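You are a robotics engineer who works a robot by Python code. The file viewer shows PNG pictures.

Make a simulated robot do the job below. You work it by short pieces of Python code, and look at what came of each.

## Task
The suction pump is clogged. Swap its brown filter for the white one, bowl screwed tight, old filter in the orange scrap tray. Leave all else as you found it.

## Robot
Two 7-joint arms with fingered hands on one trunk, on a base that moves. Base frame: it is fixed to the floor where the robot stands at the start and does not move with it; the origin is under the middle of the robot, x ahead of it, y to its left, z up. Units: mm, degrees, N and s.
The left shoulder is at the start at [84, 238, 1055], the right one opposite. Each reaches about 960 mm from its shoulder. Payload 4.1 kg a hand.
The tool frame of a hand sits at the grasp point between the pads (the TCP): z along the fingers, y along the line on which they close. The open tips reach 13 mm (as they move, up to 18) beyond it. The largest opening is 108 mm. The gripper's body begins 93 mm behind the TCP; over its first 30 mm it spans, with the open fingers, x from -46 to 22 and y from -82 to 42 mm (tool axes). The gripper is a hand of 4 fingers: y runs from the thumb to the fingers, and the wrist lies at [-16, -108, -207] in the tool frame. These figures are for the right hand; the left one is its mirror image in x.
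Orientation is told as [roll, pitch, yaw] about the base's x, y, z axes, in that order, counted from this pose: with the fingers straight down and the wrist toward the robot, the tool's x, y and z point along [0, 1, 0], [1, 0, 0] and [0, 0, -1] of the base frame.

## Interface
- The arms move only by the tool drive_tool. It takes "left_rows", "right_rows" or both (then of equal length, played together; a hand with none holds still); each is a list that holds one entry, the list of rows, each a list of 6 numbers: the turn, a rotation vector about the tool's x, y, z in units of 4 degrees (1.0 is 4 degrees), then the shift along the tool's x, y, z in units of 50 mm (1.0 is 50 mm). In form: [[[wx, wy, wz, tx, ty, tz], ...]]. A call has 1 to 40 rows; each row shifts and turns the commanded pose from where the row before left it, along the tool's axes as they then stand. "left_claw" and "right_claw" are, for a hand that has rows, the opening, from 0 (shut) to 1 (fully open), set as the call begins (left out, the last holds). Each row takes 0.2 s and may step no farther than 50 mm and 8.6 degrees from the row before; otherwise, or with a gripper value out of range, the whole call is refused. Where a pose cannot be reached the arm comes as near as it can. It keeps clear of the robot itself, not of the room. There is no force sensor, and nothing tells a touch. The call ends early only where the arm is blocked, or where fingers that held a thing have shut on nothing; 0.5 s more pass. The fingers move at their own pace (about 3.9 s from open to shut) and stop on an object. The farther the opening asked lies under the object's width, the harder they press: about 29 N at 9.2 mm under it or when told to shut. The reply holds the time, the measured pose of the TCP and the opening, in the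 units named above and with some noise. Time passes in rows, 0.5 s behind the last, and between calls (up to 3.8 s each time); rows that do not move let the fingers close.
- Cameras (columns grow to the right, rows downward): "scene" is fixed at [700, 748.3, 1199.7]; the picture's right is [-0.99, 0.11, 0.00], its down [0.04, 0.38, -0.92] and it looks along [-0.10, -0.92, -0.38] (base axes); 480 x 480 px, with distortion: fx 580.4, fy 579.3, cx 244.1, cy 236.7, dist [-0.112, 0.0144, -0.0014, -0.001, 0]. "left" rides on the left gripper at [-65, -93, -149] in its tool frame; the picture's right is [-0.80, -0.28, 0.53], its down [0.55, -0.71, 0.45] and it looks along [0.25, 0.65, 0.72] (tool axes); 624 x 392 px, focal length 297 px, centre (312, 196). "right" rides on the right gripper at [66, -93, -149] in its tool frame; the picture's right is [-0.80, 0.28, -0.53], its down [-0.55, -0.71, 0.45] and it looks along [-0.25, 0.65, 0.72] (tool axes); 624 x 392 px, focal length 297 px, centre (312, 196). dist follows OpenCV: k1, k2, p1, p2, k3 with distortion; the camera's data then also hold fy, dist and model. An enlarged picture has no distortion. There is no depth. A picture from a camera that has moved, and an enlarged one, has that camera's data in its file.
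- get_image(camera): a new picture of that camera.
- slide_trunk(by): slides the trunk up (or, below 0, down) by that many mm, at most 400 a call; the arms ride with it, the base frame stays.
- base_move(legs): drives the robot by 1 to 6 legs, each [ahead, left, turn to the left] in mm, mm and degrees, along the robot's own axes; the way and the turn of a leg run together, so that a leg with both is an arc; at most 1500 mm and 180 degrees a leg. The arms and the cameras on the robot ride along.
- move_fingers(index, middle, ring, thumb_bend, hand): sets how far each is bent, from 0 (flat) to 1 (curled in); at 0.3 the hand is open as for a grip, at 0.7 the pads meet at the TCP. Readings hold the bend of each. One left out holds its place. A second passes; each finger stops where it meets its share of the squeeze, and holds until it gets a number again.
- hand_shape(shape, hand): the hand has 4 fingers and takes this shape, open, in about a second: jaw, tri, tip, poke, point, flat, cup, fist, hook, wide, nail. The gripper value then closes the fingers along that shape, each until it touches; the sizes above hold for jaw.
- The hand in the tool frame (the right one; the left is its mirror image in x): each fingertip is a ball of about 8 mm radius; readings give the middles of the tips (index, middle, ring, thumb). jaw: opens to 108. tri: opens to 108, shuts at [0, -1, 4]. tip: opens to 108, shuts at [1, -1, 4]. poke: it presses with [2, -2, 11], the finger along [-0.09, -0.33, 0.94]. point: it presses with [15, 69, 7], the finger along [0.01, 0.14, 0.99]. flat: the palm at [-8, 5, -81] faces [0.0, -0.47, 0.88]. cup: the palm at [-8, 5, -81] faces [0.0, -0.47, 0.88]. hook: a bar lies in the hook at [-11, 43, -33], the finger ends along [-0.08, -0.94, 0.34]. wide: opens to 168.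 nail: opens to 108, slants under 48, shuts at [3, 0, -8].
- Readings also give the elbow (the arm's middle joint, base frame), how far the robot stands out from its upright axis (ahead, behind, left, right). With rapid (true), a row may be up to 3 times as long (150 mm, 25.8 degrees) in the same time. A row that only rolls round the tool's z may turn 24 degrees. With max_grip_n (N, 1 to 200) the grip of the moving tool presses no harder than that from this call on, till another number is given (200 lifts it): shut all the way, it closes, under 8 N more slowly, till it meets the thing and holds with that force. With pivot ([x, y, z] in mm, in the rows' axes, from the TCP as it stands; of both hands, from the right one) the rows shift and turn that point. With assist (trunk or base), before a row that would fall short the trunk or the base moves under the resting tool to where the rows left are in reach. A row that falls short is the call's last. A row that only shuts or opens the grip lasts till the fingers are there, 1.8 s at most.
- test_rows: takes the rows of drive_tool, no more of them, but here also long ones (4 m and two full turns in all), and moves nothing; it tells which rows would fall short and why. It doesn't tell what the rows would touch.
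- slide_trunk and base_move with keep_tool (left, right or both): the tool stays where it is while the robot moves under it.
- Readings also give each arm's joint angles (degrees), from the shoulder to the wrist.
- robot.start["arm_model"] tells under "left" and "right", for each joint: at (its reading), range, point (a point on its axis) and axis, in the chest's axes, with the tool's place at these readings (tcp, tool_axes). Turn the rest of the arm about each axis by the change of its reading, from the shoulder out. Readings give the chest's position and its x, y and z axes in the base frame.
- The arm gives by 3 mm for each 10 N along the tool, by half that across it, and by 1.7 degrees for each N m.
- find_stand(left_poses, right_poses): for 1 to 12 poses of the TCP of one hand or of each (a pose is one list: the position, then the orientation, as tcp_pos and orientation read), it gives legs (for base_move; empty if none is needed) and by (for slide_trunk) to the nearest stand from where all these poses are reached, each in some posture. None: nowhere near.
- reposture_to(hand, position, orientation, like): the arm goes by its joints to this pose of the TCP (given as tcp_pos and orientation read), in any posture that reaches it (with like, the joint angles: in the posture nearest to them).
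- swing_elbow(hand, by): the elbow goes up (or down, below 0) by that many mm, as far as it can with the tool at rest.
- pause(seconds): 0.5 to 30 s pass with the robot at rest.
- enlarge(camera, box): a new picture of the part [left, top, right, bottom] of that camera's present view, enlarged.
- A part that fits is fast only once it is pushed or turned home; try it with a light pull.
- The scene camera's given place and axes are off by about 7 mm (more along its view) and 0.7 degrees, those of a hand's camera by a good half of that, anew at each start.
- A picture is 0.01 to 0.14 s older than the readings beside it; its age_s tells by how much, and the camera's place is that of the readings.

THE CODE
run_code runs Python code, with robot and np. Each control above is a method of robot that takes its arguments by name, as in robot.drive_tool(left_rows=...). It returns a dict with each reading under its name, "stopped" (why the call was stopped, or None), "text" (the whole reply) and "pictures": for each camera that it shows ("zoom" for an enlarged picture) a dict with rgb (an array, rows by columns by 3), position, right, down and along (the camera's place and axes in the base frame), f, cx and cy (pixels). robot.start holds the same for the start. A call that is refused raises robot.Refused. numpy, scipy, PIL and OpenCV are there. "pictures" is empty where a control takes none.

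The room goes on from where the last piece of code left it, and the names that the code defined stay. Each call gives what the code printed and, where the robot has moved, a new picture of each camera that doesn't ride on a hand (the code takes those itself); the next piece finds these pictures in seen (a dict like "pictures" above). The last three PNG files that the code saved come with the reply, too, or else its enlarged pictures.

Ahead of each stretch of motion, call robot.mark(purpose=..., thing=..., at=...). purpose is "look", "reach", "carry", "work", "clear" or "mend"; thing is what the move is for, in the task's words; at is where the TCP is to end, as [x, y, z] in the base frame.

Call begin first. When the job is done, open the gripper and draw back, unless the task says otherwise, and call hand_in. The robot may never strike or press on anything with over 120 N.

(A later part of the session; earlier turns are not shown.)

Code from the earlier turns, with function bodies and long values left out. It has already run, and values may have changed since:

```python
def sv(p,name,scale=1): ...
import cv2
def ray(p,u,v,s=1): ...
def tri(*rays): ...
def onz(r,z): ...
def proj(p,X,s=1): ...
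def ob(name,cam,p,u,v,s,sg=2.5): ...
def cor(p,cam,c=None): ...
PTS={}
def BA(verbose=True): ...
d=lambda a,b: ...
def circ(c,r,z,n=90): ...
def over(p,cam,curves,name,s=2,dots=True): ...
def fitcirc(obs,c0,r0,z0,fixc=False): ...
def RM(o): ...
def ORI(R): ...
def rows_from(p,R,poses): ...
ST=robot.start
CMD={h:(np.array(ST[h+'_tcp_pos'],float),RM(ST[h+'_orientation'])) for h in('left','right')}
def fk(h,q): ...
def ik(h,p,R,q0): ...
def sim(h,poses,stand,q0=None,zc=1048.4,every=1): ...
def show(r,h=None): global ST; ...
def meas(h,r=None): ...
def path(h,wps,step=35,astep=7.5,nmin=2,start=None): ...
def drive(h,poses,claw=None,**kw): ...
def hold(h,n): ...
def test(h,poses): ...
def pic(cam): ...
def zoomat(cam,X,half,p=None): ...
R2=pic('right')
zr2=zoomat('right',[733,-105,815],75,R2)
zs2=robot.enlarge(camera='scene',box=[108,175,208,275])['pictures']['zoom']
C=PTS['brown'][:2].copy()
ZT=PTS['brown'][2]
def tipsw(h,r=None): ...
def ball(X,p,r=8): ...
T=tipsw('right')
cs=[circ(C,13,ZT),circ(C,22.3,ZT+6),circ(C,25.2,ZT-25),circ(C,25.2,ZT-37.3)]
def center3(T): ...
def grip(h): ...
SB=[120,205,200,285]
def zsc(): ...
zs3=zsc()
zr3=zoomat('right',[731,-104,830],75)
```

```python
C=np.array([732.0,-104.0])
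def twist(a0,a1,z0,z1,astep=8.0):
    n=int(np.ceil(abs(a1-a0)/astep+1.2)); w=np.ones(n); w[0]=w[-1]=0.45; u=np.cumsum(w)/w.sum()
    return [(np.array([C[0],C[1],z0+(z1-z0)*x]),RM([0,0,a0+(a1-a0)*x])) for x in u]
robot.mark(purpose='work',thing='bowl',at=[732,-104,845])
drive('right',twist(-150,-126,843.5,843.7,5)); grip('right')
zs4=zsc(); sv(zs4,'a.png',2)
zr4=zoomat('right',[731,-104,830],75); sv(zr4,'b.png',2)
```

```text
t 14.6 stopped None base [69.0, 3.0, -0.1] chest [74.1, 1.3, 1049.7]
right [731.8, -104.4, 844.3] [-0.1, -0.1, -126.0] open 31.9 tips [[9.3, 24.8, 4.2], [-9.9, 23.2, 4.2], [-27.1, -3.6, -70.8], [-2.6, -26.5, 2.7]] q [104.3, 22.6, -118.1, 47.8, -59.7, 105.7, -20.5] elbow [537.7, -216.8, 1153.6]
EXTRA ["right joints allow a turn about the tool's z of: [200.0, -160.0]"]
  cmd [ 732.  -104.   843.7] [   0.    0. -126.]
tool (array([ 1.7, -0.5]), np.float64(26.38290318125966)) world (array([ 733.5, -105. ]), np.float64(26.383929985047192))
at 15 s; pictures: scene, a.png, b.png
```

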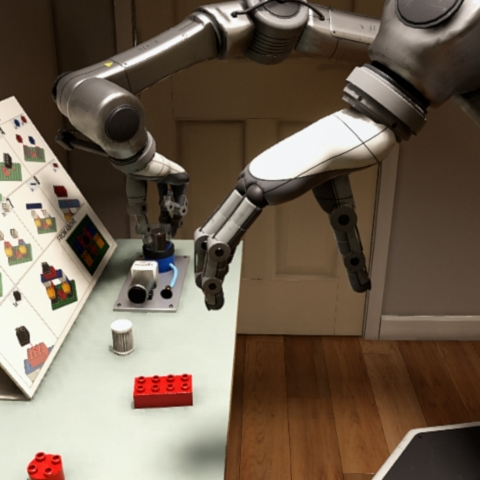

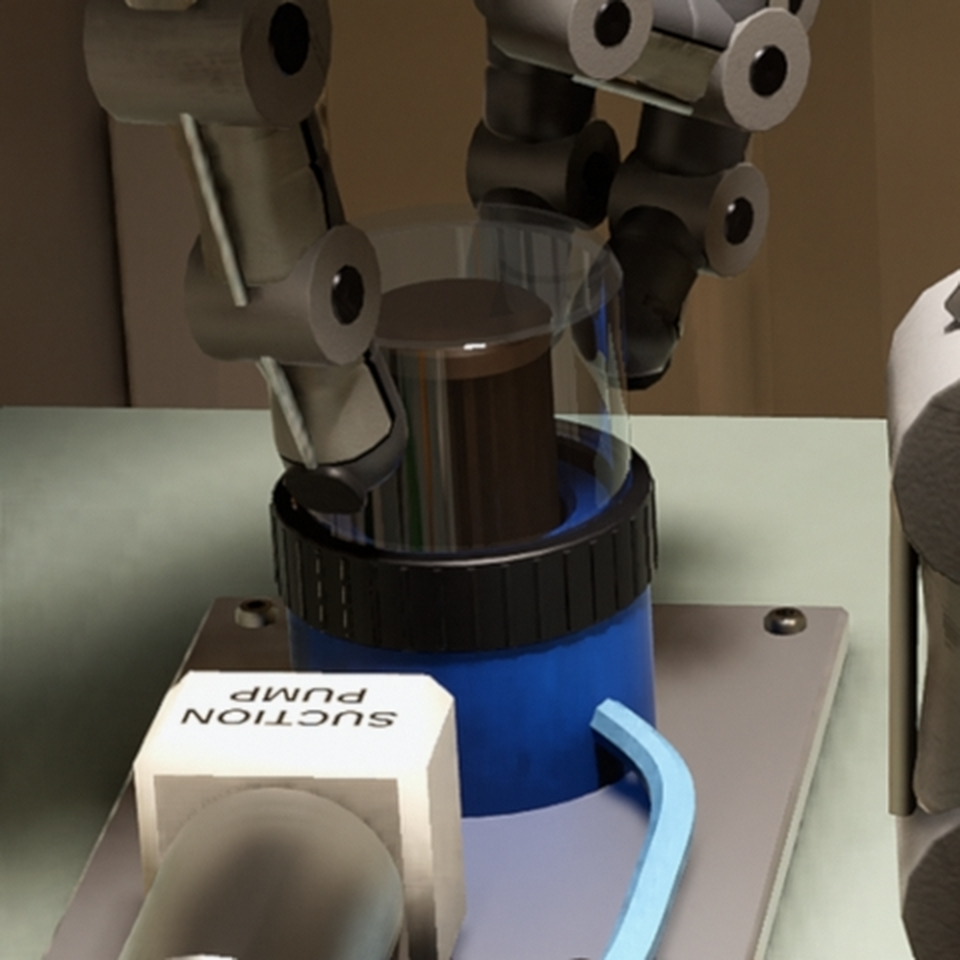

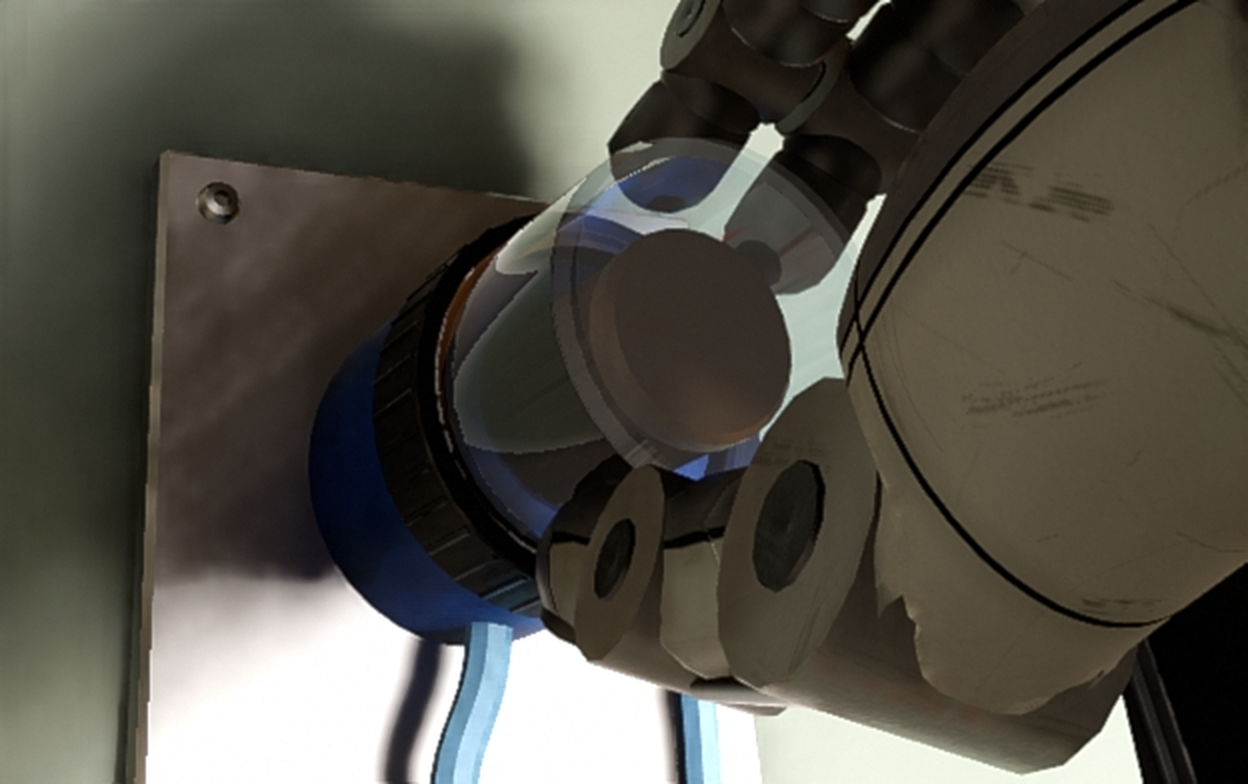

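```python
ps=twist(-126,30,843.7,845.2,8.3)
test('right',ps)
drive('right',ps); grip('right')
zs5=zsc(); sv(zs5,'a.png',2)
zr5=zoomat('right',[731,-104,830],75); sv(zr5,'b.png',2)
```

```text
every row is in reach
right fingertips at the last pose, as now bent (base frame): [[748.0, -84.0, 842.0], [757.0, -101.0, 842.0], [741.0, -130.0, 917.0], [709.0, -119.0, 843.0]]
t 19.1 stopped None base [69.0, 3.1, -0.1] chest [74.4, 1.3, 1050.1]
right [732.5, -104.8, 846.1] [-0.4, 0.0, 29.8] open 31.5 tips [[9.6, 24.9, 4.2], [-9.9, 23.2, 4.2], [-27.1, -3.6, -70.8], [-2.6, -26.5, 2.7]] q [106.4, 55.1, -112.8, 94.2, -89.8, 29.9, -144.5] elbow [471.0, -406.1, 1216.5]
EXTRA ["right joints allow a turn about the tool's z of: [350.0, 0.0]"]
  cmd [ 732.  -104.   845.2] [ 0.  0. 30.]
tool (array([ 2. , -0.4]), np.float64(26.45986263744816)) world (array([ 731.1, -103.3]), np.float64(26.45893094699227))
at 19 s; pictures: scene, a.png, b.png
```

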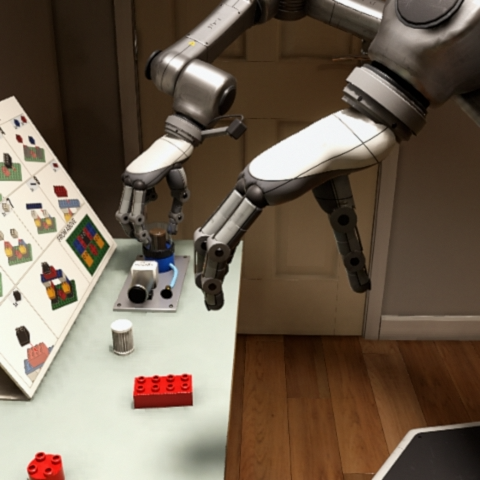

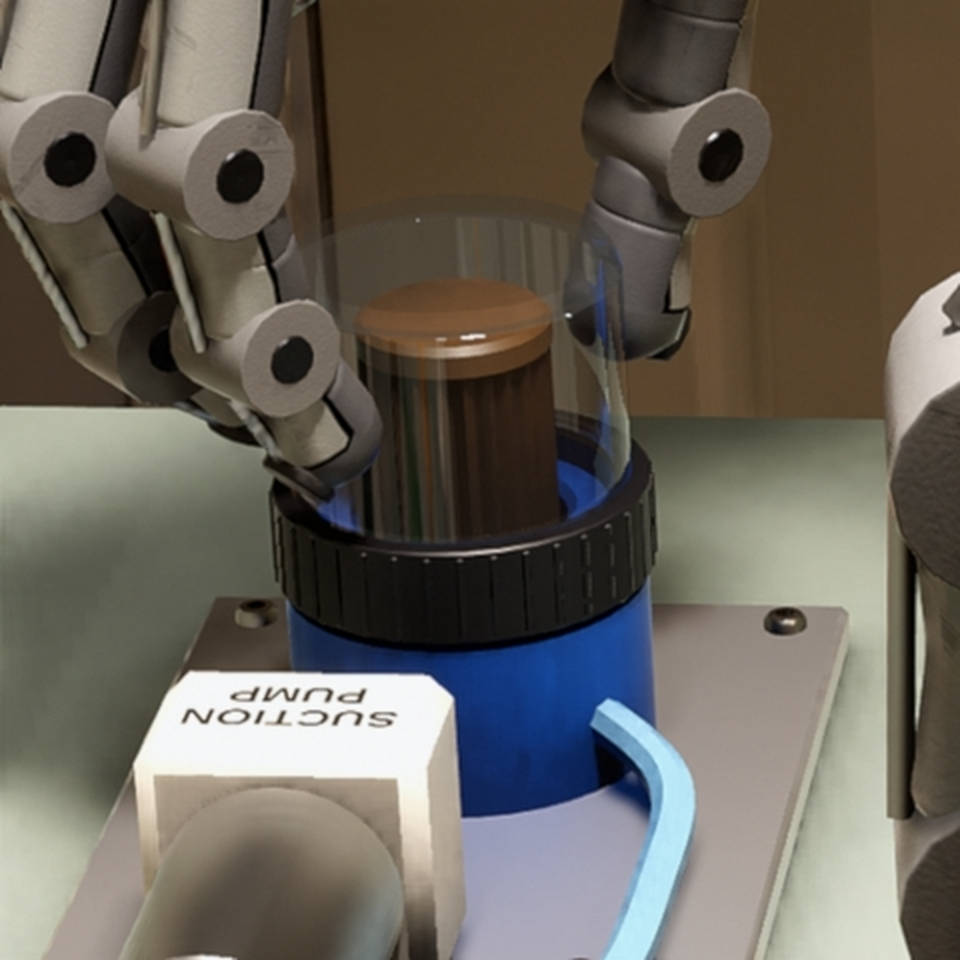

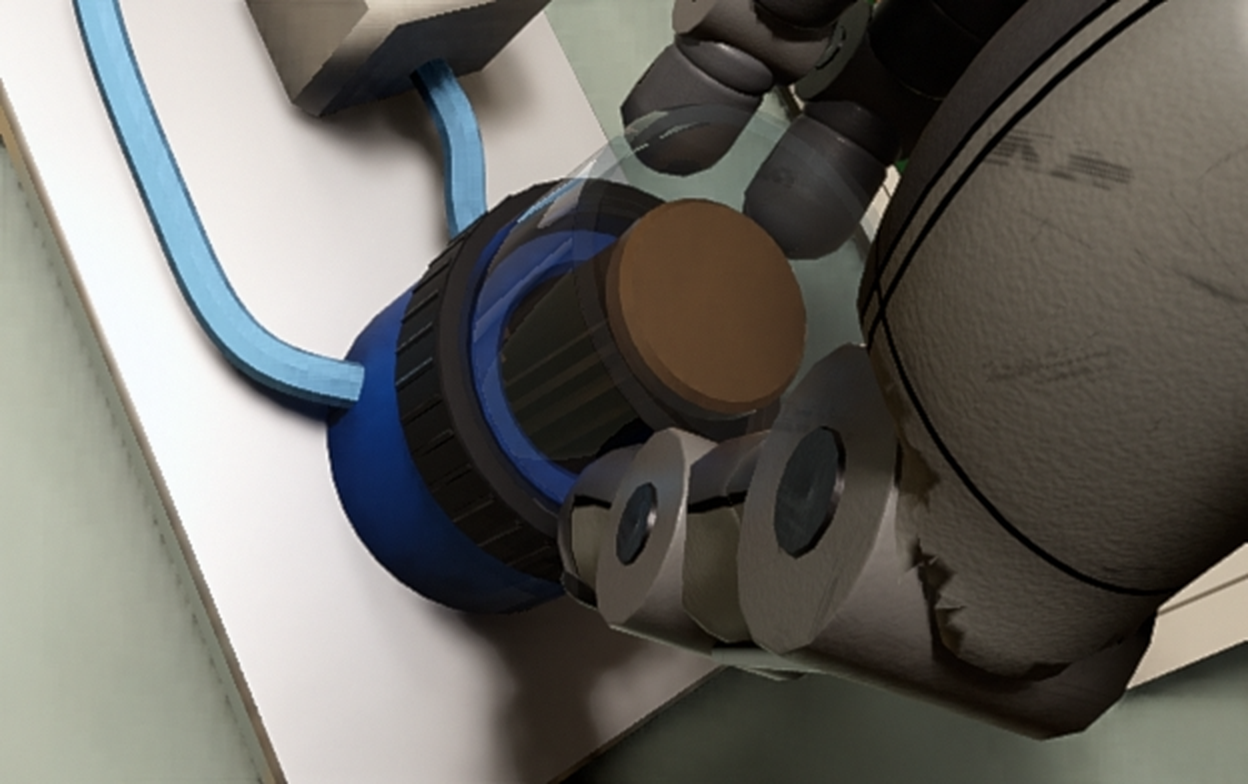

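```python
def ringh(p,verbose=False):
    g=np.asarray(p['rgb']).astype(float)
    out=[]
    prof=g[:,225:250].mean(axis=(1,2))
    # highlight on the ring's front top edge
    i0,i1=235,292
    hp=prof-cv2.blur(prof.reshape(-1,1),(1,9)).ravel()
    i=i0+np.argmax(hp[i0:i1]); a,b,c=hp[i-1:i+2]; y=i+0.5*(a-c)/(a-2*b+c)
    return y
Y0=ringh(zs3); k=(proj(cor(zs3,'scene'),[732,-79,826])-proj(cor(zs3,'scene'),[732,-79,827]))[0,1]
rise=lambda p:round((Y0-ringh(p))/k,2)
print(Y0,k,rise(zs4),rise(zs5))
robot.mark(purpose='work',thing='bowl',at=[732,-104,847])
drive('right',hold('right',1),claw=0.58)
drive('right',twist(30,-150,845.2,844.7,8.4))
drive('right',hold('right',1),claw=0.0); grip('right')
zs6=zsc(); print(rise(zs6)); sv(zs6,'a.png',2)
```

```text
281.03897829139214 3.5315781628252125 0.13 1.46
t 20.7 stopped None base [69.0, 3.0, -0.1] chest [74.0, 1.5, 1050.5]
right [730.0, -103.5, 845.1] [-0.3, 0.2, 29.8] open 62.6 tips [[8.2, 39.6, 5.0], [-10.0, 38.9, 4.4], [-26.9, -7.5, -60.0], [-4.5, -38.8, 2.9]] q [106.2, 55.1, -112.7, 94.3, -89.4, 30.0, -144.7] elbow [472.0, -409.6, 1214.7]
EXTRA ["right joints allow a turn about the tool's z of: [350.0, 0.0]"]
  cmd [ 732.  -104.   845.2] [ 0.  0. 30.]
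t 25.8 stopped None base [69.0, 3.0, -0.1] chest [75.4, 1.6, 1049.1]
right [730.1, -103.7, 846.1] [0.1, -0.4, -150.1] open 63.0 tips [[8.2, 39.6, 5.0], [-10.0, 38.9, 4.4], [-26.9, -7.5, -60.0], [-4.5, -38.8, 2.9]] q [100.3, 21.8, -117.4, 38.4, -49.4, 111.3, -3.6] elbow [541.4, -219.1, 1127.6]
EXTRA ["right joints allow a turn about the tool's z of: [170.0, -180.0]"]
  cmd [ 732.  -104.   844.7] [   0.    0. -150.]
t 27.7 stopped None base [69.0, 3.1, -0.1] chest [75.4, 1.7, 1049.1]
right [730.1, -103.5, 846.2] [0.1, -0.4, -150.0] open 34.1 tips [[8.6, 24.7, 3.4], [-9.9, 22.8, 4.7], [-26.7, -8.9, -64.4], [-1.6, -27.6, 3.6]] q [100.4, 21.8, -117.5, 38.4, -49.5, 111.4, -3.8] elbow [545.1, -216.6, 1129.8]
EXTRA ["right joints allow a turn about the tool's z of: [170.0, -180.0]"]
  cmd [ 732.  -104.   844.7] [   0.    0. -150.]
tool (array([ 1.9, -1.1]), np.float64(26.692121886139052)) world (array([ 732. , -104.6]), np.float64(26.691413526540764))
1.48
at 28 s; pictures: scene, a.png
```

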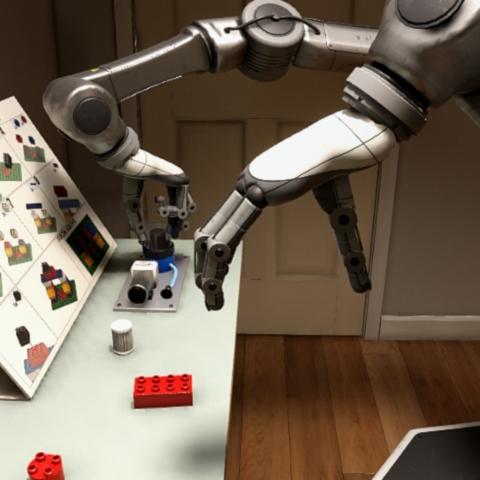

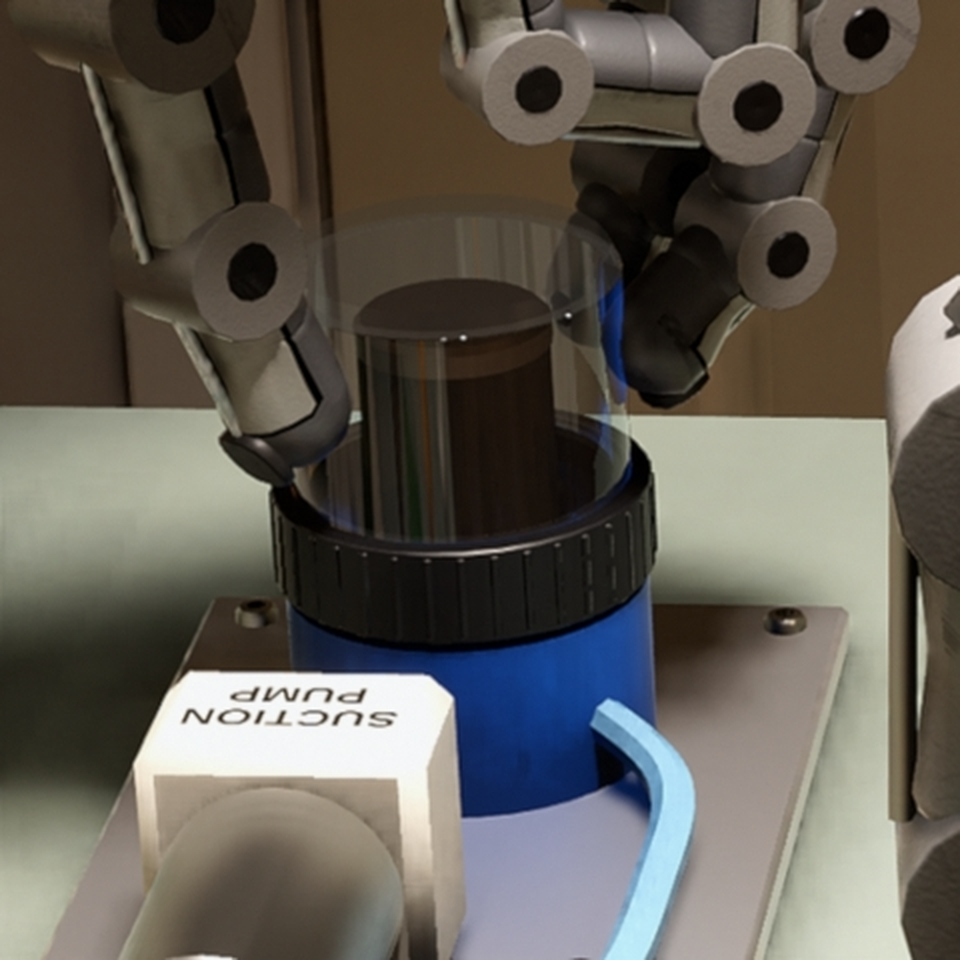

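```python
drive('right',twist(-150,30,844.7,848.2,8.3)); grip('right')
zs7=zsc(); print(rise(zs7)); sv(zs7,'a.png',2)
zr7=zoomat('right',[731,-104,830],75); sv(zr7,'b.png',2)
```

```text
t 32.8 stopped None base [69.0, 3.1, -0.1] chest [75.0, 0.9, 1050.3]
right [734.1, -106.3, 848.8] [-0.2, 0.2, 30.0] open 30.1 tips [[8.6, 24.7, 3.4], [-9.9, 22.8, 4.7], [-27.9, -4.7, -71.4], [-1.8, -26.9, 2.8]] q [106.6, 55.4, -113.2, 93.9, -87.9, 29.6, -146.4] elbow [468.2, -413.5, 1217.5]
EXTRA ["right joints allow a turn about the tool's z of: [350.0, -10.0]"]
  cmd [ 732.  -104.   848.2] [ 0.  0. 30.]
tool (array([ 1.9, -0.8]), np.float64(26.36502219597481)) world (array([ 732.5, -105.1]), np.float64(26.363478130962676))
2.98
at 33 s; pictures: scene, a.png, b.png
```

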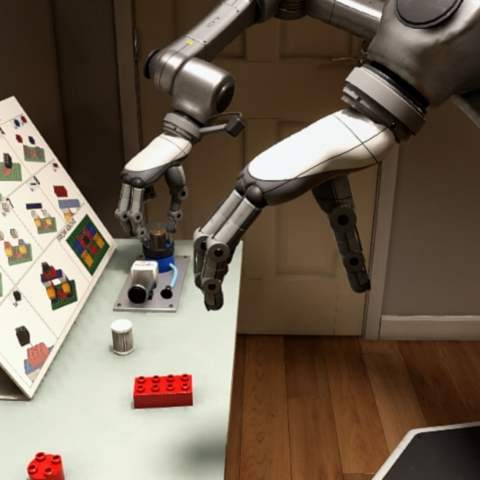

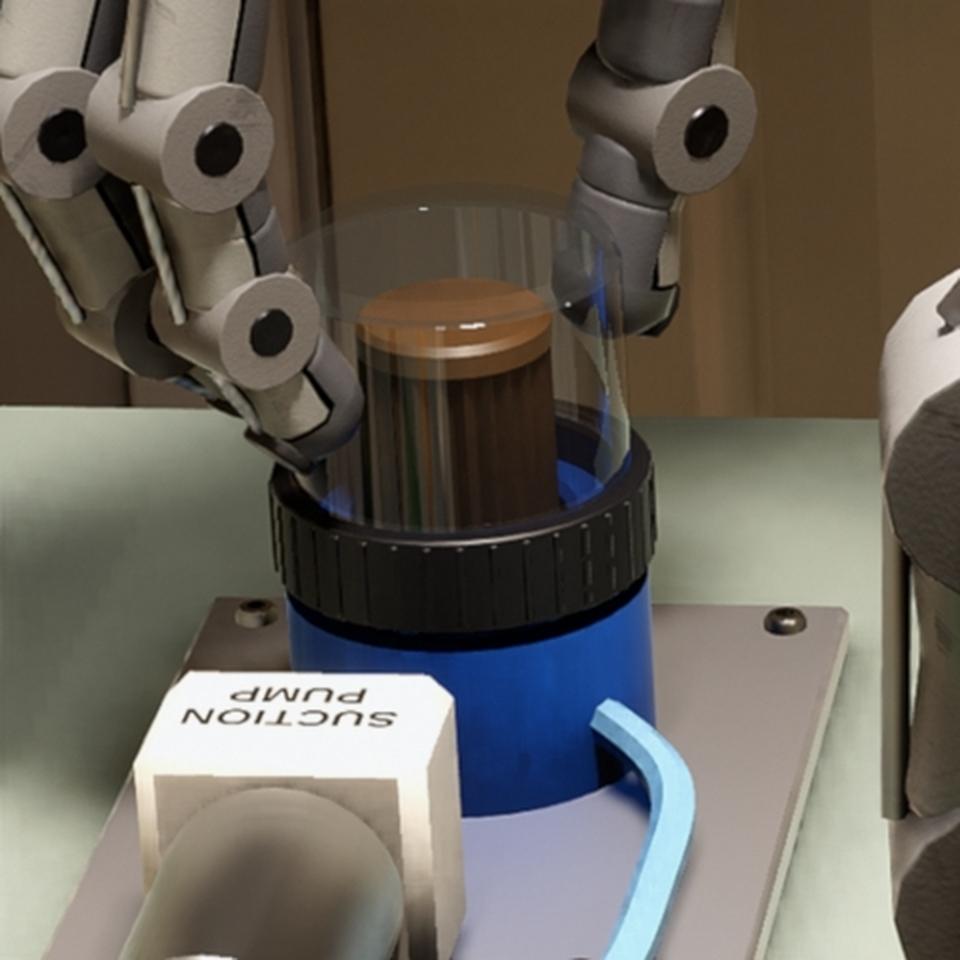

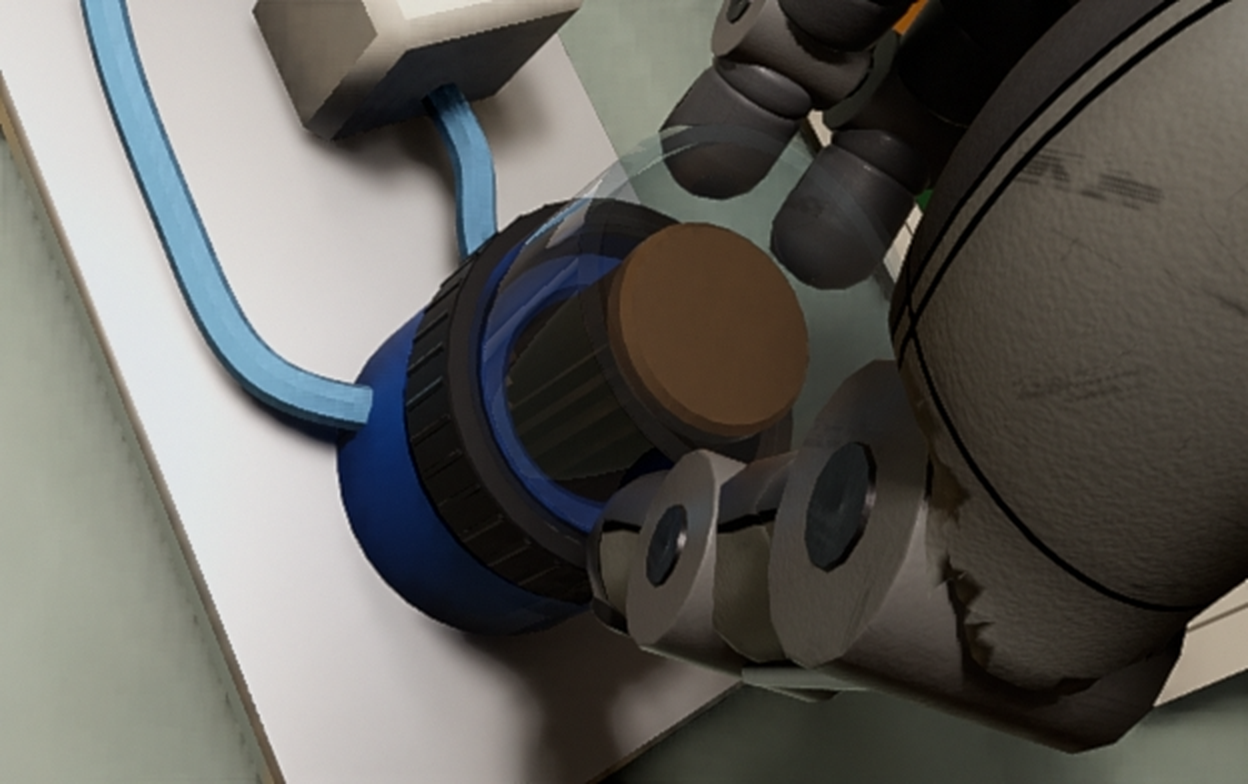

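```python
ob('brown','right',zr3,711,339,2,4);ob('sFR','right',zr3,141,319,2);ob('sNR','right',zr3,574,179,2)
ob('brown','right',zr4,701,336,2,4);ob('sFR','right',zr4,221,200,2)
ob('brown','right',zr5,713,301,2);ob('brown','right',zr7,715,324,2)
BA(False); print({k:PTS[k] for k in('brown','sFR','sNR','white','b3b')})
robot.mark(purpose='work',thing='bowl',at=[732,-104,849])
drive('right',hold('right',1),claw=0.58)
C=np.array([732.5,-104.3])
drive('right',twist(30,-150,848.2,845.5,8.4))
```

```text
scene [4.78, 2.36, 1.34, -0.35, 0.35, -0.05] [2.25, 2.38, 3.5, 0.11, 0.14, 0.16]
left [-2.31, -0.22, -2.62, 0.07, 0.01, -0.02] [1.66, 1.58, 1.9, 0.18, 0.17, 0.14]
right [1.29, 4.9, -0.87, 0.26, -0.31, 0.05] [1.17, 1.01, 1.68, 0.12, 0.13, 0.12]
 big brown right [1.1 4.4]
cost 52.15440088830234 75
{'brown': array([ 732. , -103. ,  850.1]), 'sFR': array([ 763.7, -145.6,  790.3]), 'sNR': array([ 689.9, -134.9,  790.3]), 'white': array([773.7, 122.9, 819.4]), 'b3b': array([690.8, 240.1, 782.1])}
t 34.4 stopped None base [69.0, 3.0, -0.1] chest [74.3, 1.0, 1049.1]
right [731.8, -105.4, 850.8] [-0.2, 0.2, 30.0] open 63.2 tips [[10.2, 38.5, 4.9], [-8.6, 38.9, 2.9], [-27.5, -7.2, -59.7], [-4.0, -40.1, 3.4]] q [106.8, 55.3, -113.2, 94.1, -87.9, 29.8, -146.1] elbow [471.6, -408.6, 1216.7]
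EXTRA ["right joints allow a turn about the tool's z of: [350.0, -10.0]"]
  cmd [ 732.  -104.   848.2] [ 0.  0. 30.]
t 39.3 stopped None base [69.0, 3.0, -0.1] chest [74.4, 1.3, 1049.8]
right [730.2, -106.2, 848.5] [-0.1, -0.4, -149.8] open 62.8 tips [[10.2, 38.5, 4.9], [-8.6, 38.9, 2.9], [-27.5, -7.2, -59.7], [-4.0, -40.1, 3.4]] q [101.5, 21.4, -121.2, 38.5, -46.3, 110.4, -5.0] elbow [540.9, -215.2, 1132.3]
EXTRA ["right joints allow a turn about the tool's z of: [170.0, -180.0]"]
  cmd [ 732.5 -104.3  845.5] [   0.    0. -150.]
at 39 s; pictures: scene
```

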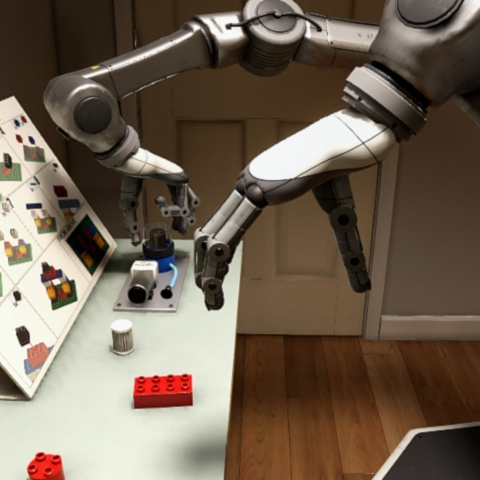

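```python
C=np.array([732.0,-103.9])
CMD['right']=meas('right')
drive('right',[(np.array([C[0],C[1],847.0]),RM([0,0,-150]))]*5,claw=0.0); grip('right')
drive('right',twist(-150,30,847.0,850.5,8.3)); grip('right')
zs8=zsc(); print(rise(zs8)); sv(zs8,'a.png',2)
zr8=zoomat('right',[731,-104,830],75); sv(zr8,'b.png',2)
```

```text
t 40.7 stopped None base [69.0, 3.0, -0.1] chest [74.3, 1.6, 1049.8]
right [733.7, -102.4, 846.8] [-0.2, 0.3, -150.0] open 39.7 tips [[9.9, 30.0, 4.7], [-8.4, 27.2, 4.6], [-27.5, -7.2, -59.7], [-1.4, -27.6, 3.6]] q [101.4, 21.2, -121.0, 38.3, -46.2, 109.8, -4.8] elbow [543.3, -216.0, 1132.2]
EXTRA ["right joints allow a turn about the tool's z of: [170.0, -180.0]"]
  cmd [ 732.  -103.9  847. ] [   0.    0. -150.]
tool (array([5. , 1.1]), np.float64(29.357990098911742)) world (array([ 735.3, -107.2]), np.float64(29.354211446143704))
t 45.8 stopped None base [69.0, 3.1, -0.1] chest [74.8, 1.1, 1050.0]
right [733.6, -106.7, 847.9] [-0.2, 0.0, 29.7] open 30.8 tips [[10.0, 26.4, 4.1], [-9.9, 23.5, 4.4], [-27.5, -4.2, -70.4], [-1.6, -26.0, 3.1]] q [108.5, 54.5, -116.1, 93.9, -87.2, 27.8, -145.3] elbow [470.7, -403.8, 1224.9]
EXTRA ["right joints allow a turn about the tool's z of: [350.0, 0.0]"]
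  cmd [ 732.  -103.9  850.5] [ 0.  0. 30.]
tool (array([3.6, 0.3]), np.float64(26.840464352619524)) world (array([ 732.1, -103.4]), np.float64(26.84013408718187))
4.47
at 46 s; pictures: scene, a.png, b.png
```

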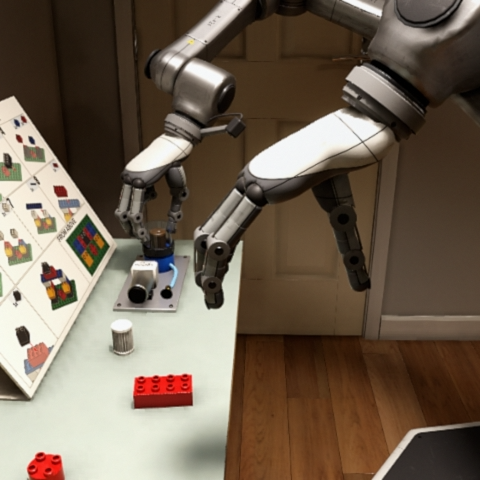

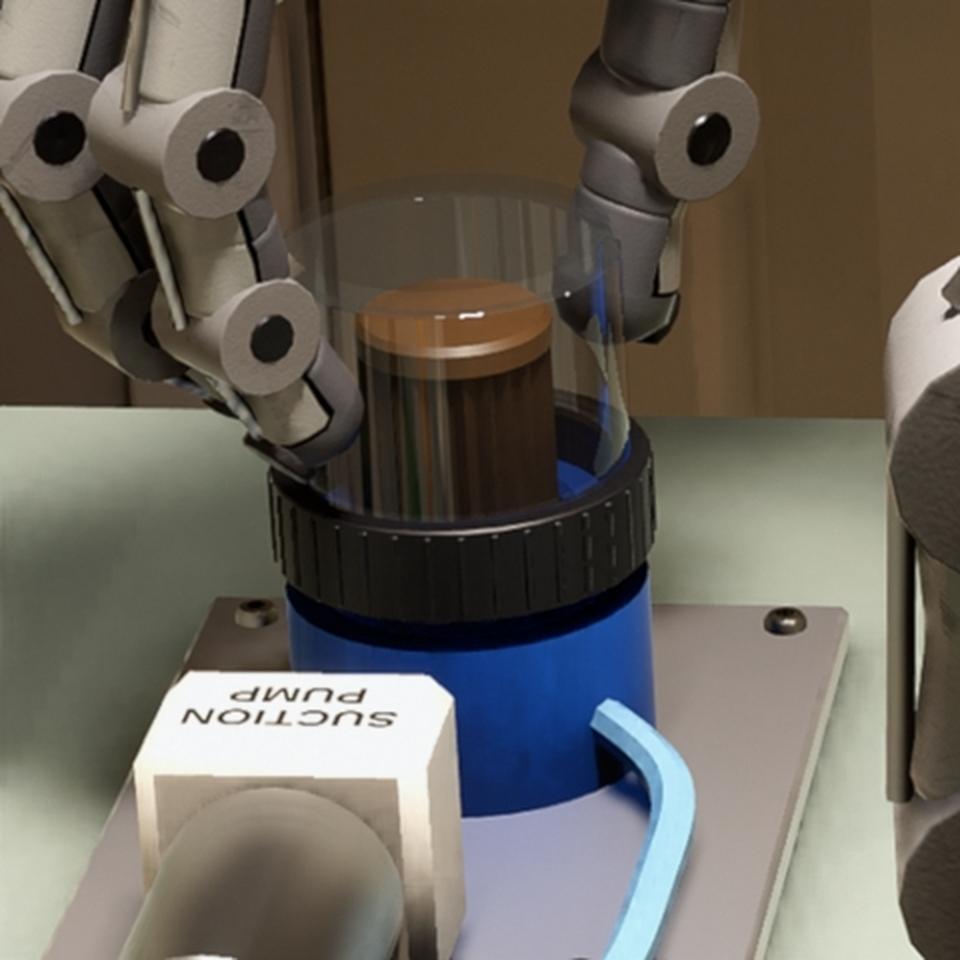

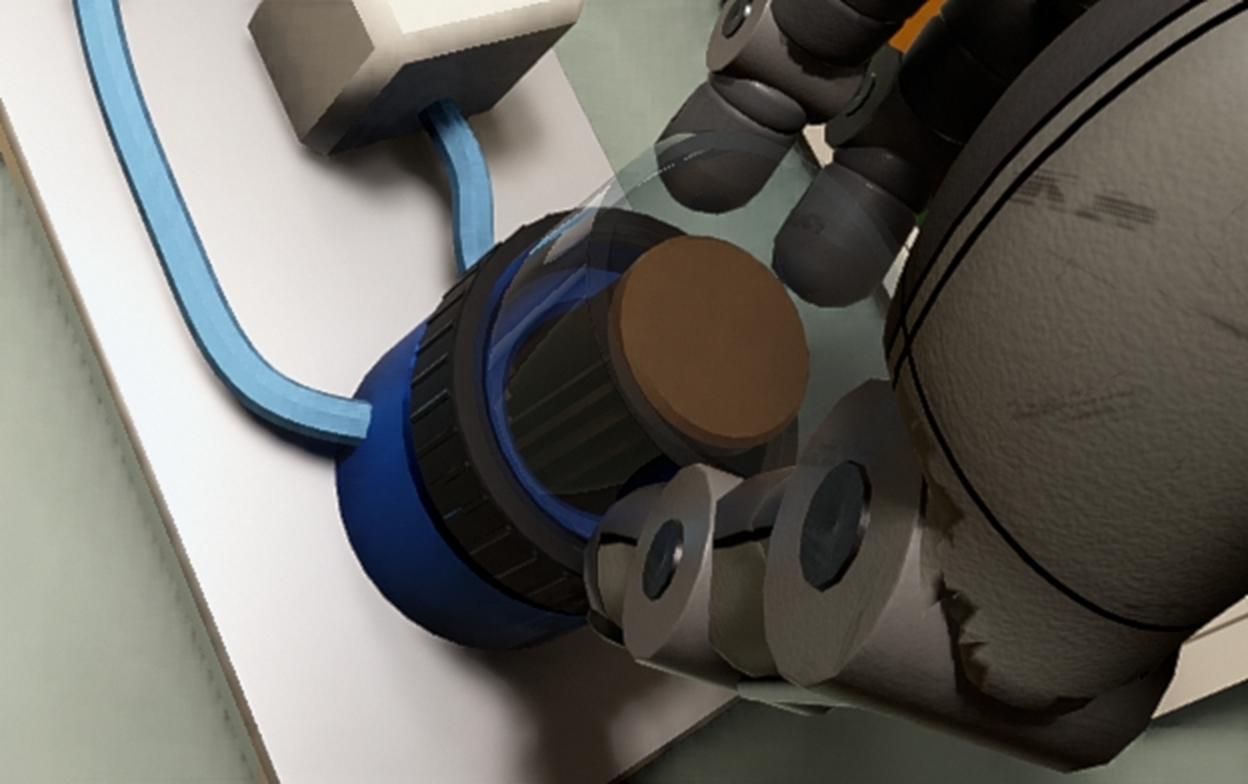

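```python
Tm=RM([0,0,-150])@RM([-0.1,-0.4,-149.8]).T
p,R=CMD['right']; CMD['right']=(np.array([732.5,-104.3,845.5])+Tm@(p-[730.2,-106.2,848.5]),Tm@R)
print(CMD['right'][0],ORI(CMD['right'][1]))
robot.mark(purpose='work',thing='bowl',at=[732,-104,851])
drive('right',hold('right',1),claw=0.58)
C=np.array([733.0,-104.0])
ps=twist(30,-150,847.5,847.0,8.4)
drive('right',ps)
drive('right',hold('right',1),claw=0.0); grip('right')
drive('right',twist(-150,30,847.0,850.7,8.3)); grip('right')
zs9=zsc(); print(rise(zs9)); sv(zs9,'a.png',2)
zr9=zoomat('right',[731,-104,830],75); sv(zr9,'b.png',2)
```

```text
[ 734.3 -102.   847.5] [-0.1 -0.4 29.8]
t 47.2 stopped None base [69.0, 3.1, -0.1] chest [74.1, 1.1, 1050.2]
right [733.7, -102.9, 851.3] [-0.1, -0.1, 29.8] open 62.1 tips [[10.1, 39.3, 3.9], [-9.4, 39.4, 4.0], [-26.6, -6.9, -61.6], [-5.1, -39.7, 2.3]] q [108.6, 54.4, -115.8, 93.9, -86.9, 27.9, -145.5] elbow [470.1, -401.7, 1224.9]
EXTRA ["right joints allow a turn about the tool's z of: [350.0, 0.0]"]
  cmd [ 734.3 -102.   847.5] [-0.1 -0.4 29.8]
t 52.2 stopped None base [69.0, 3.0, -0.1] chest [73.9, 0.6, 1049.4]
right [731.9, -105.1, 851.8] [0.0, -0.4, -150.3] open 61.9 tips [[9.9, 39.2, 4.3], [-10.2, 40.4, 3.6], [-27.2, -8.0, -60.1], [-4.0, -38.0, 3.0]] q [101.9, 21.5, -121.5, 38.5, -45.9, 110.5, -4.8] elbow [537.2, -210.5, 1136.5]
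EXTRA ["right joints allow a turn about the tool's z of: [170.0, -180.0]"]
  cmd [ 733. -104.  847.] [   0.    0. -150.]
t 54.1 stopped None base [69.0, 3.0, -0.1] chest [73.8, 0.6, 1049.4]
right [731.9, -105.1, 851.6] [0.0, -0.3, -150.0] open 33.4 tips [[10.3, 25.5, 5.1], [-10.1, 24.0, 3.8], [-27.1, -8.0, -66.4], [-2.0, -27.1, 3.0]] q [101.9, 21.5, -121.5, 38.5, -46.0, 110.5, -5.0] elbow [537.2, -210.5, 1136.5]
EXTRA ["right joints allow a turn about the tool's z of: [170.0, -180.0]"]
  cmd [ 733. -104.  847.] [   0.    0. -150.]
tool (array([ 1.9, -0.3]), np.float64(27.104620569249764)) world (array([ 733.1, -106.7]), np.float64(27.108864606848552))
t 59.2 stopped None base [69.0, 3.1, -0.1] chest [74.8, 1.3, 1048.8]
right [732.8, -104.3, 852.5] [-0.1, 0.4, 30.0] open 30.8 tips [[10.3, 25.5, 5.1], [-10.5, 23.7, 4.3], [-27.2, -4.5, -70.6], [-2.0, -27.1, 3.0]] q [108.4, 54.9, -115.3, 93.8, -85.4, 28.7, -147.3] elbow [469.1, -407.4, 1225.5]
EXTRA ["right joints allow a turn about the tool's z of: [350.0, -10.0]"]
  cmd [ 733.  -104.   850.7] [ 0.  0. 30.]
tool (array([ 2.1, -0.3]), np.float64(27.094989322745935)) world (array([ 731.5, -102.7]), np.float64(27.087467233449157))
5.98
at 59 s; pictures: scene, a.png, b.png
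```

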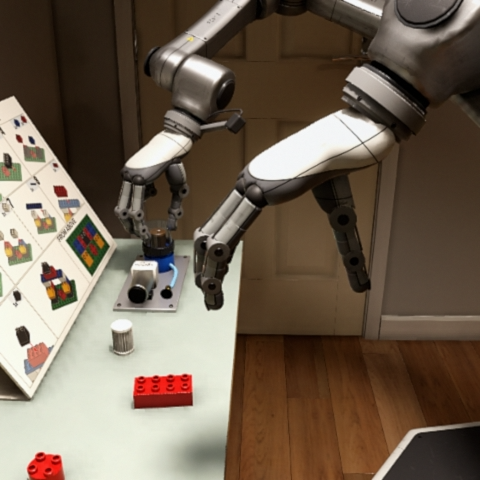

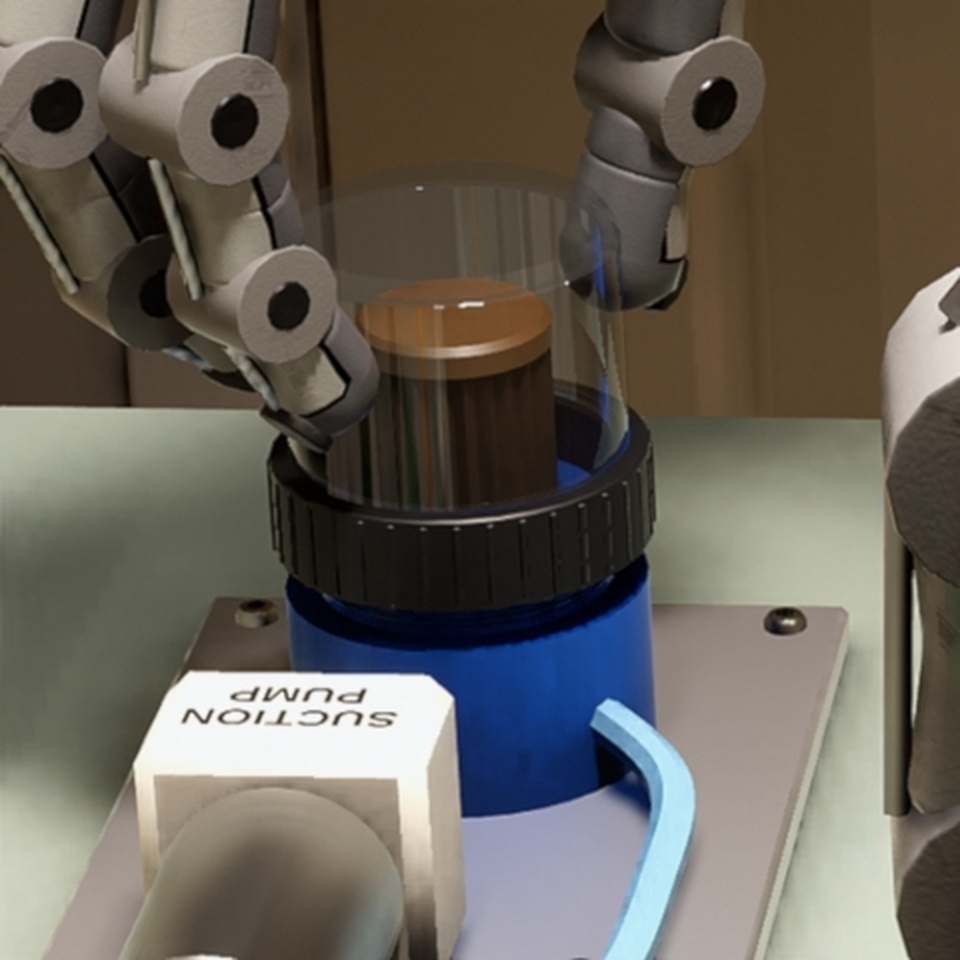

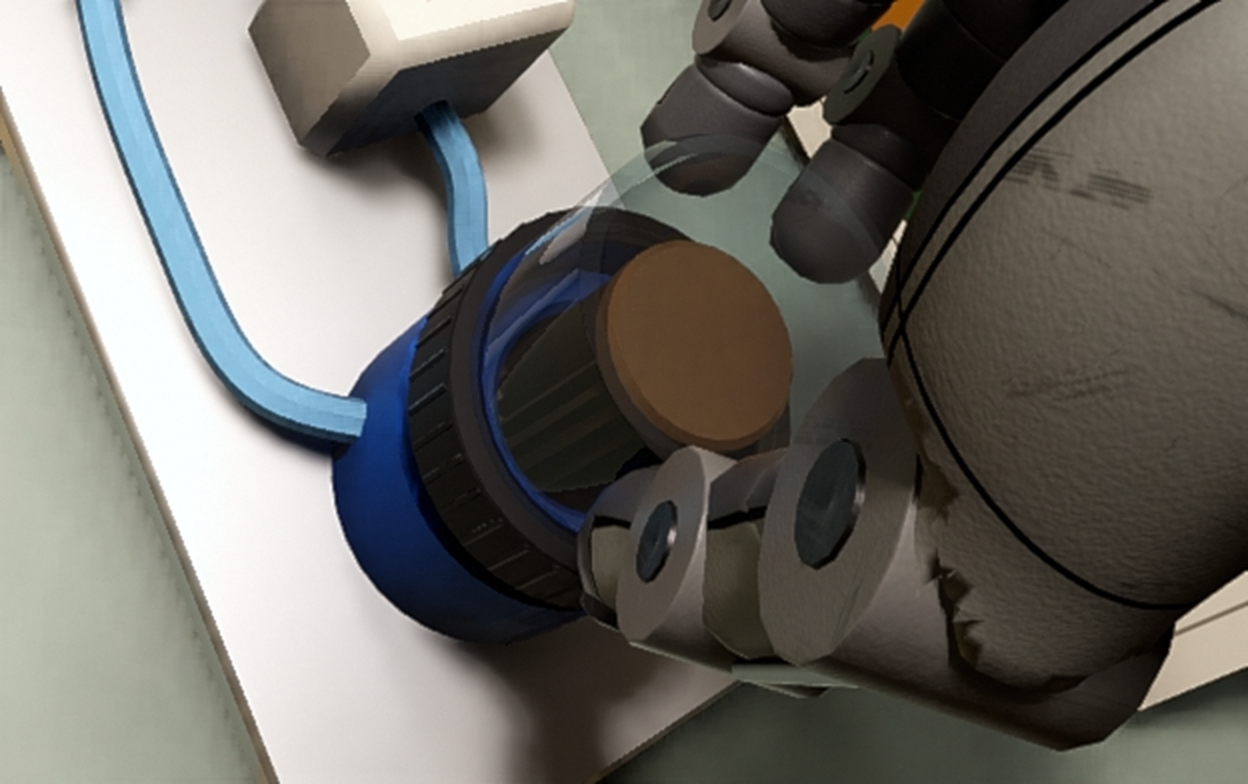

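```python
for a in (40,44,48):
    print(a); test('right',twist(30,a,850.7,850.9,6))
```

```text
40
every row is in reach
right fingertips at the last pose, as now bent (base frame): [[745.0, -80.0, 850.0], [757.0, -97.0, 851.0], [746.0, -128.0, 926.0], [713.0, -123.0, 852.0]]
44
every row is in reach
right fingertips at the last pose, as now bent (base frame): [[743.0, -80.0, 850.0], [757.0, -95.0, 851.0], [748.0, -126.0, 926.0], [714.0, -124.0, 852.0]]
48
right hand would fall short: row 4 (row 4: joint 7 at its end (1 is at the shoulder); short by 0.0 mm and 4.0 degrees; another posture of the arm reaches the last pose; with assist the robot looks for a place from which the rows are in reach)
right fingertips at the last pose, as now bent (base frame): [[741.0, -79.0, 850.0], [756.0, -94.0, 851.0], [749.0, -125.0, 926.0], [715.0, -126.0, 852.0]]
at 59 s; pictures: scene
```

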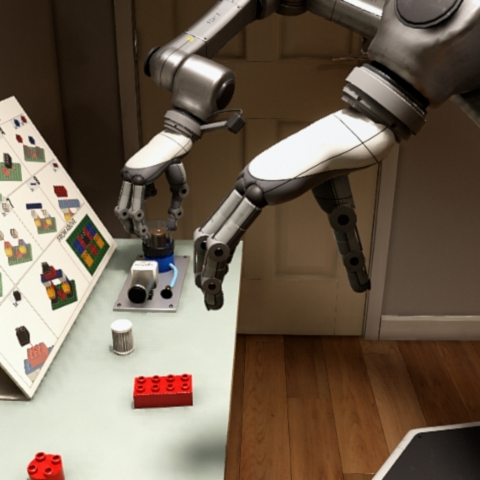

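```python
drive('right',twist(30,42,850.7,851.7,7)); grip('right')
zs10=zsc(); print(rise(zs10)); sv(zs10,'a.png',2)
```

```text
t 60.3 stopped None base [69.0, 3.0, -0.1] chest [74.2, 1.4, 1047.9]
right [732.8, -104.4, 852.8] [0.1, 0.2, 42.2] open 30.7 tips [[10.3, 25.5, 5.1], [-10.5, 23.7, 4.3], [-27.2, -4.5, -70.6], [-2.0, -27.1, 3.0]] q [94.6, 58.7, -97.3, 91.1, -80.0, 36.0, -172.0] elbow [469.5, -442.6, 1158.1]
EXTRA ["right joints allow a turn about the tool's z of: [360.0, 0.0]"]
  cmd [ 733.  -104.   851.7] [ 0.  0. 42.]
tool (array([ 2.1, -0.3]), np.float64(27.094989322745935)) world (array([ 731.2, -103.1]), np.float64(27.091933249866067))
6.1
at 60 s; pictures: scene, a.png
```

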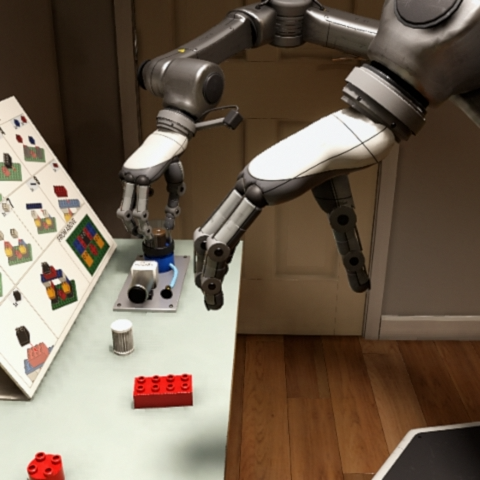

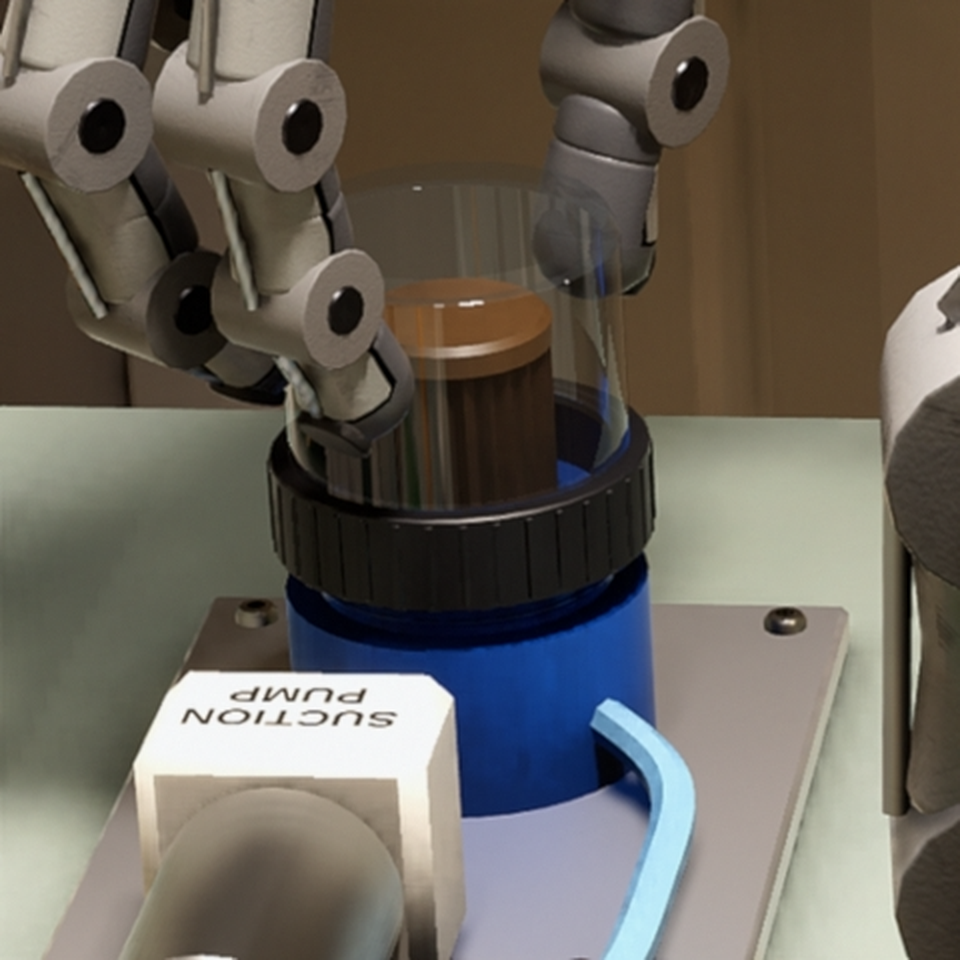

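```python
robot.mark(purpose='work',thing='bowl',at=[732,-104,855])
drive('right',hold('right',1),claw=0.58)
drive('right',twist(42,-150,851.7,846.5,8.4))
drive('right',hold('right',1),claw=0.0); grip('right')
drive('right',twist(-150,30,846.5,850.0,8.3)); grip('right')
zs11=zsc(); print(rise(zs11)); sv(zs11,'a.png',2)
zr11=zoomat('right',[731,-104,830],75); sv(zr11,'b.png',2)
```

```text
t 62.0 stopped None base [69.0, 3.0, -0.1] chest [74.7, 0.8, 1048.4]
right [732.1, -104.5, 855.7] [0.1, 0.2, 42.2] open 61.9 tips [[8.9, 39.6, 4.2], [-9.2, 39.3, 2.7], [-26.8, -6.5, -59.3], [-4.0, -40.1, 1.9]] q [94.7, 58.7, -97.3, 90.9, -79.7, 36.2, -172.3] elbow [469.5, -442.6, 1158.1]
EXTRA ["right joints allow a turn about the tool's z of: [360.0, 0.0]"]
  cmd [ 733.  -104.   851.7] [ 0.  0. 42.]
t 67.4 stopped None base [69.0, 3.0, -0.1] chest [74.1, 0.8, 1049.3]
right [732.6, -104.2, 850.8] [-0.1, -0.2, -150.1] open 61.9 tips [[8.9, 39.6, 4.2], [-9.2, 39.3, 2.7], [-26.7, -8.2, -60.2], [-4.0, -40.1, 1.9]] q [97.6, 22.3, -107.4, 36.4, -58.4, 115.1, -2.4] elbow [543.7, -223.1, 1115.0]
EXTRA ["right joints allow a turn about the tool's z of: [170.0, -190.0]"]
  cmd [ 733.  -104.   846.5] [   0.    0. -150.]
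t 69.3 stopped None base [69.0, 3.0, -0.1] chest [74.0, 0.8, 1049.2]
right [732.0, -104.3, 850.1] [0.0, -0.3, -149.9] open 36.9 tips [[9.8, 24.5, 4.8], [-8.8, 24.9, 4.0], [-26.6, -8.2, -65.0], [-2.1, -27.0, 2.2]] q [97.6, 22.4, -107.4, 36.8, -58.4, 114.9, -2.4] elbow [543.7, -223.1, 1115.0]
EXTRA ["right joints allow a turn about the tool's z of: [170.0, -190.0]"]
  cmd [ 733.  -104.   846.5] [   0.    0. -150.]
tool (array([-0. , -0.4]), np.float64(26.728163411433133)) world (array([ 732.3, -104.1]), np.float64(26.733527629161742))
t 74.4 stopped None base [69.0, 3.1, -0.1] chest [74.4, 1.1, 1050.0]
right [731.8, -104.9, 854.5] [0.0, 0.2, 30.0] open 31.9 tips [[9.8, 24.5, 4.8], [-8.8, 24.9, 4.0], [-26.4, -5.3, -70.9], [-2.1, -27.0, 2.2]] q [102.5, 56.9, -105.6, 93.8, -90.2, 34.9, -147.2] elbow [468.5, -424.1, 1196.4]
EXTRA ["right joints allow a turn about the tool's z of: [350.0, -10.0]"]
  cmd [ 733. -104.  850.] [ 0.  0. 30.]
tool (array([-0. , -0.4]), np.float64(26.728163411433133)) world (array([ 731.5, -105.1]), np.float64(26.724208022588662))
9.74
at 74 s; pictures: scene, a.png, b.png
```

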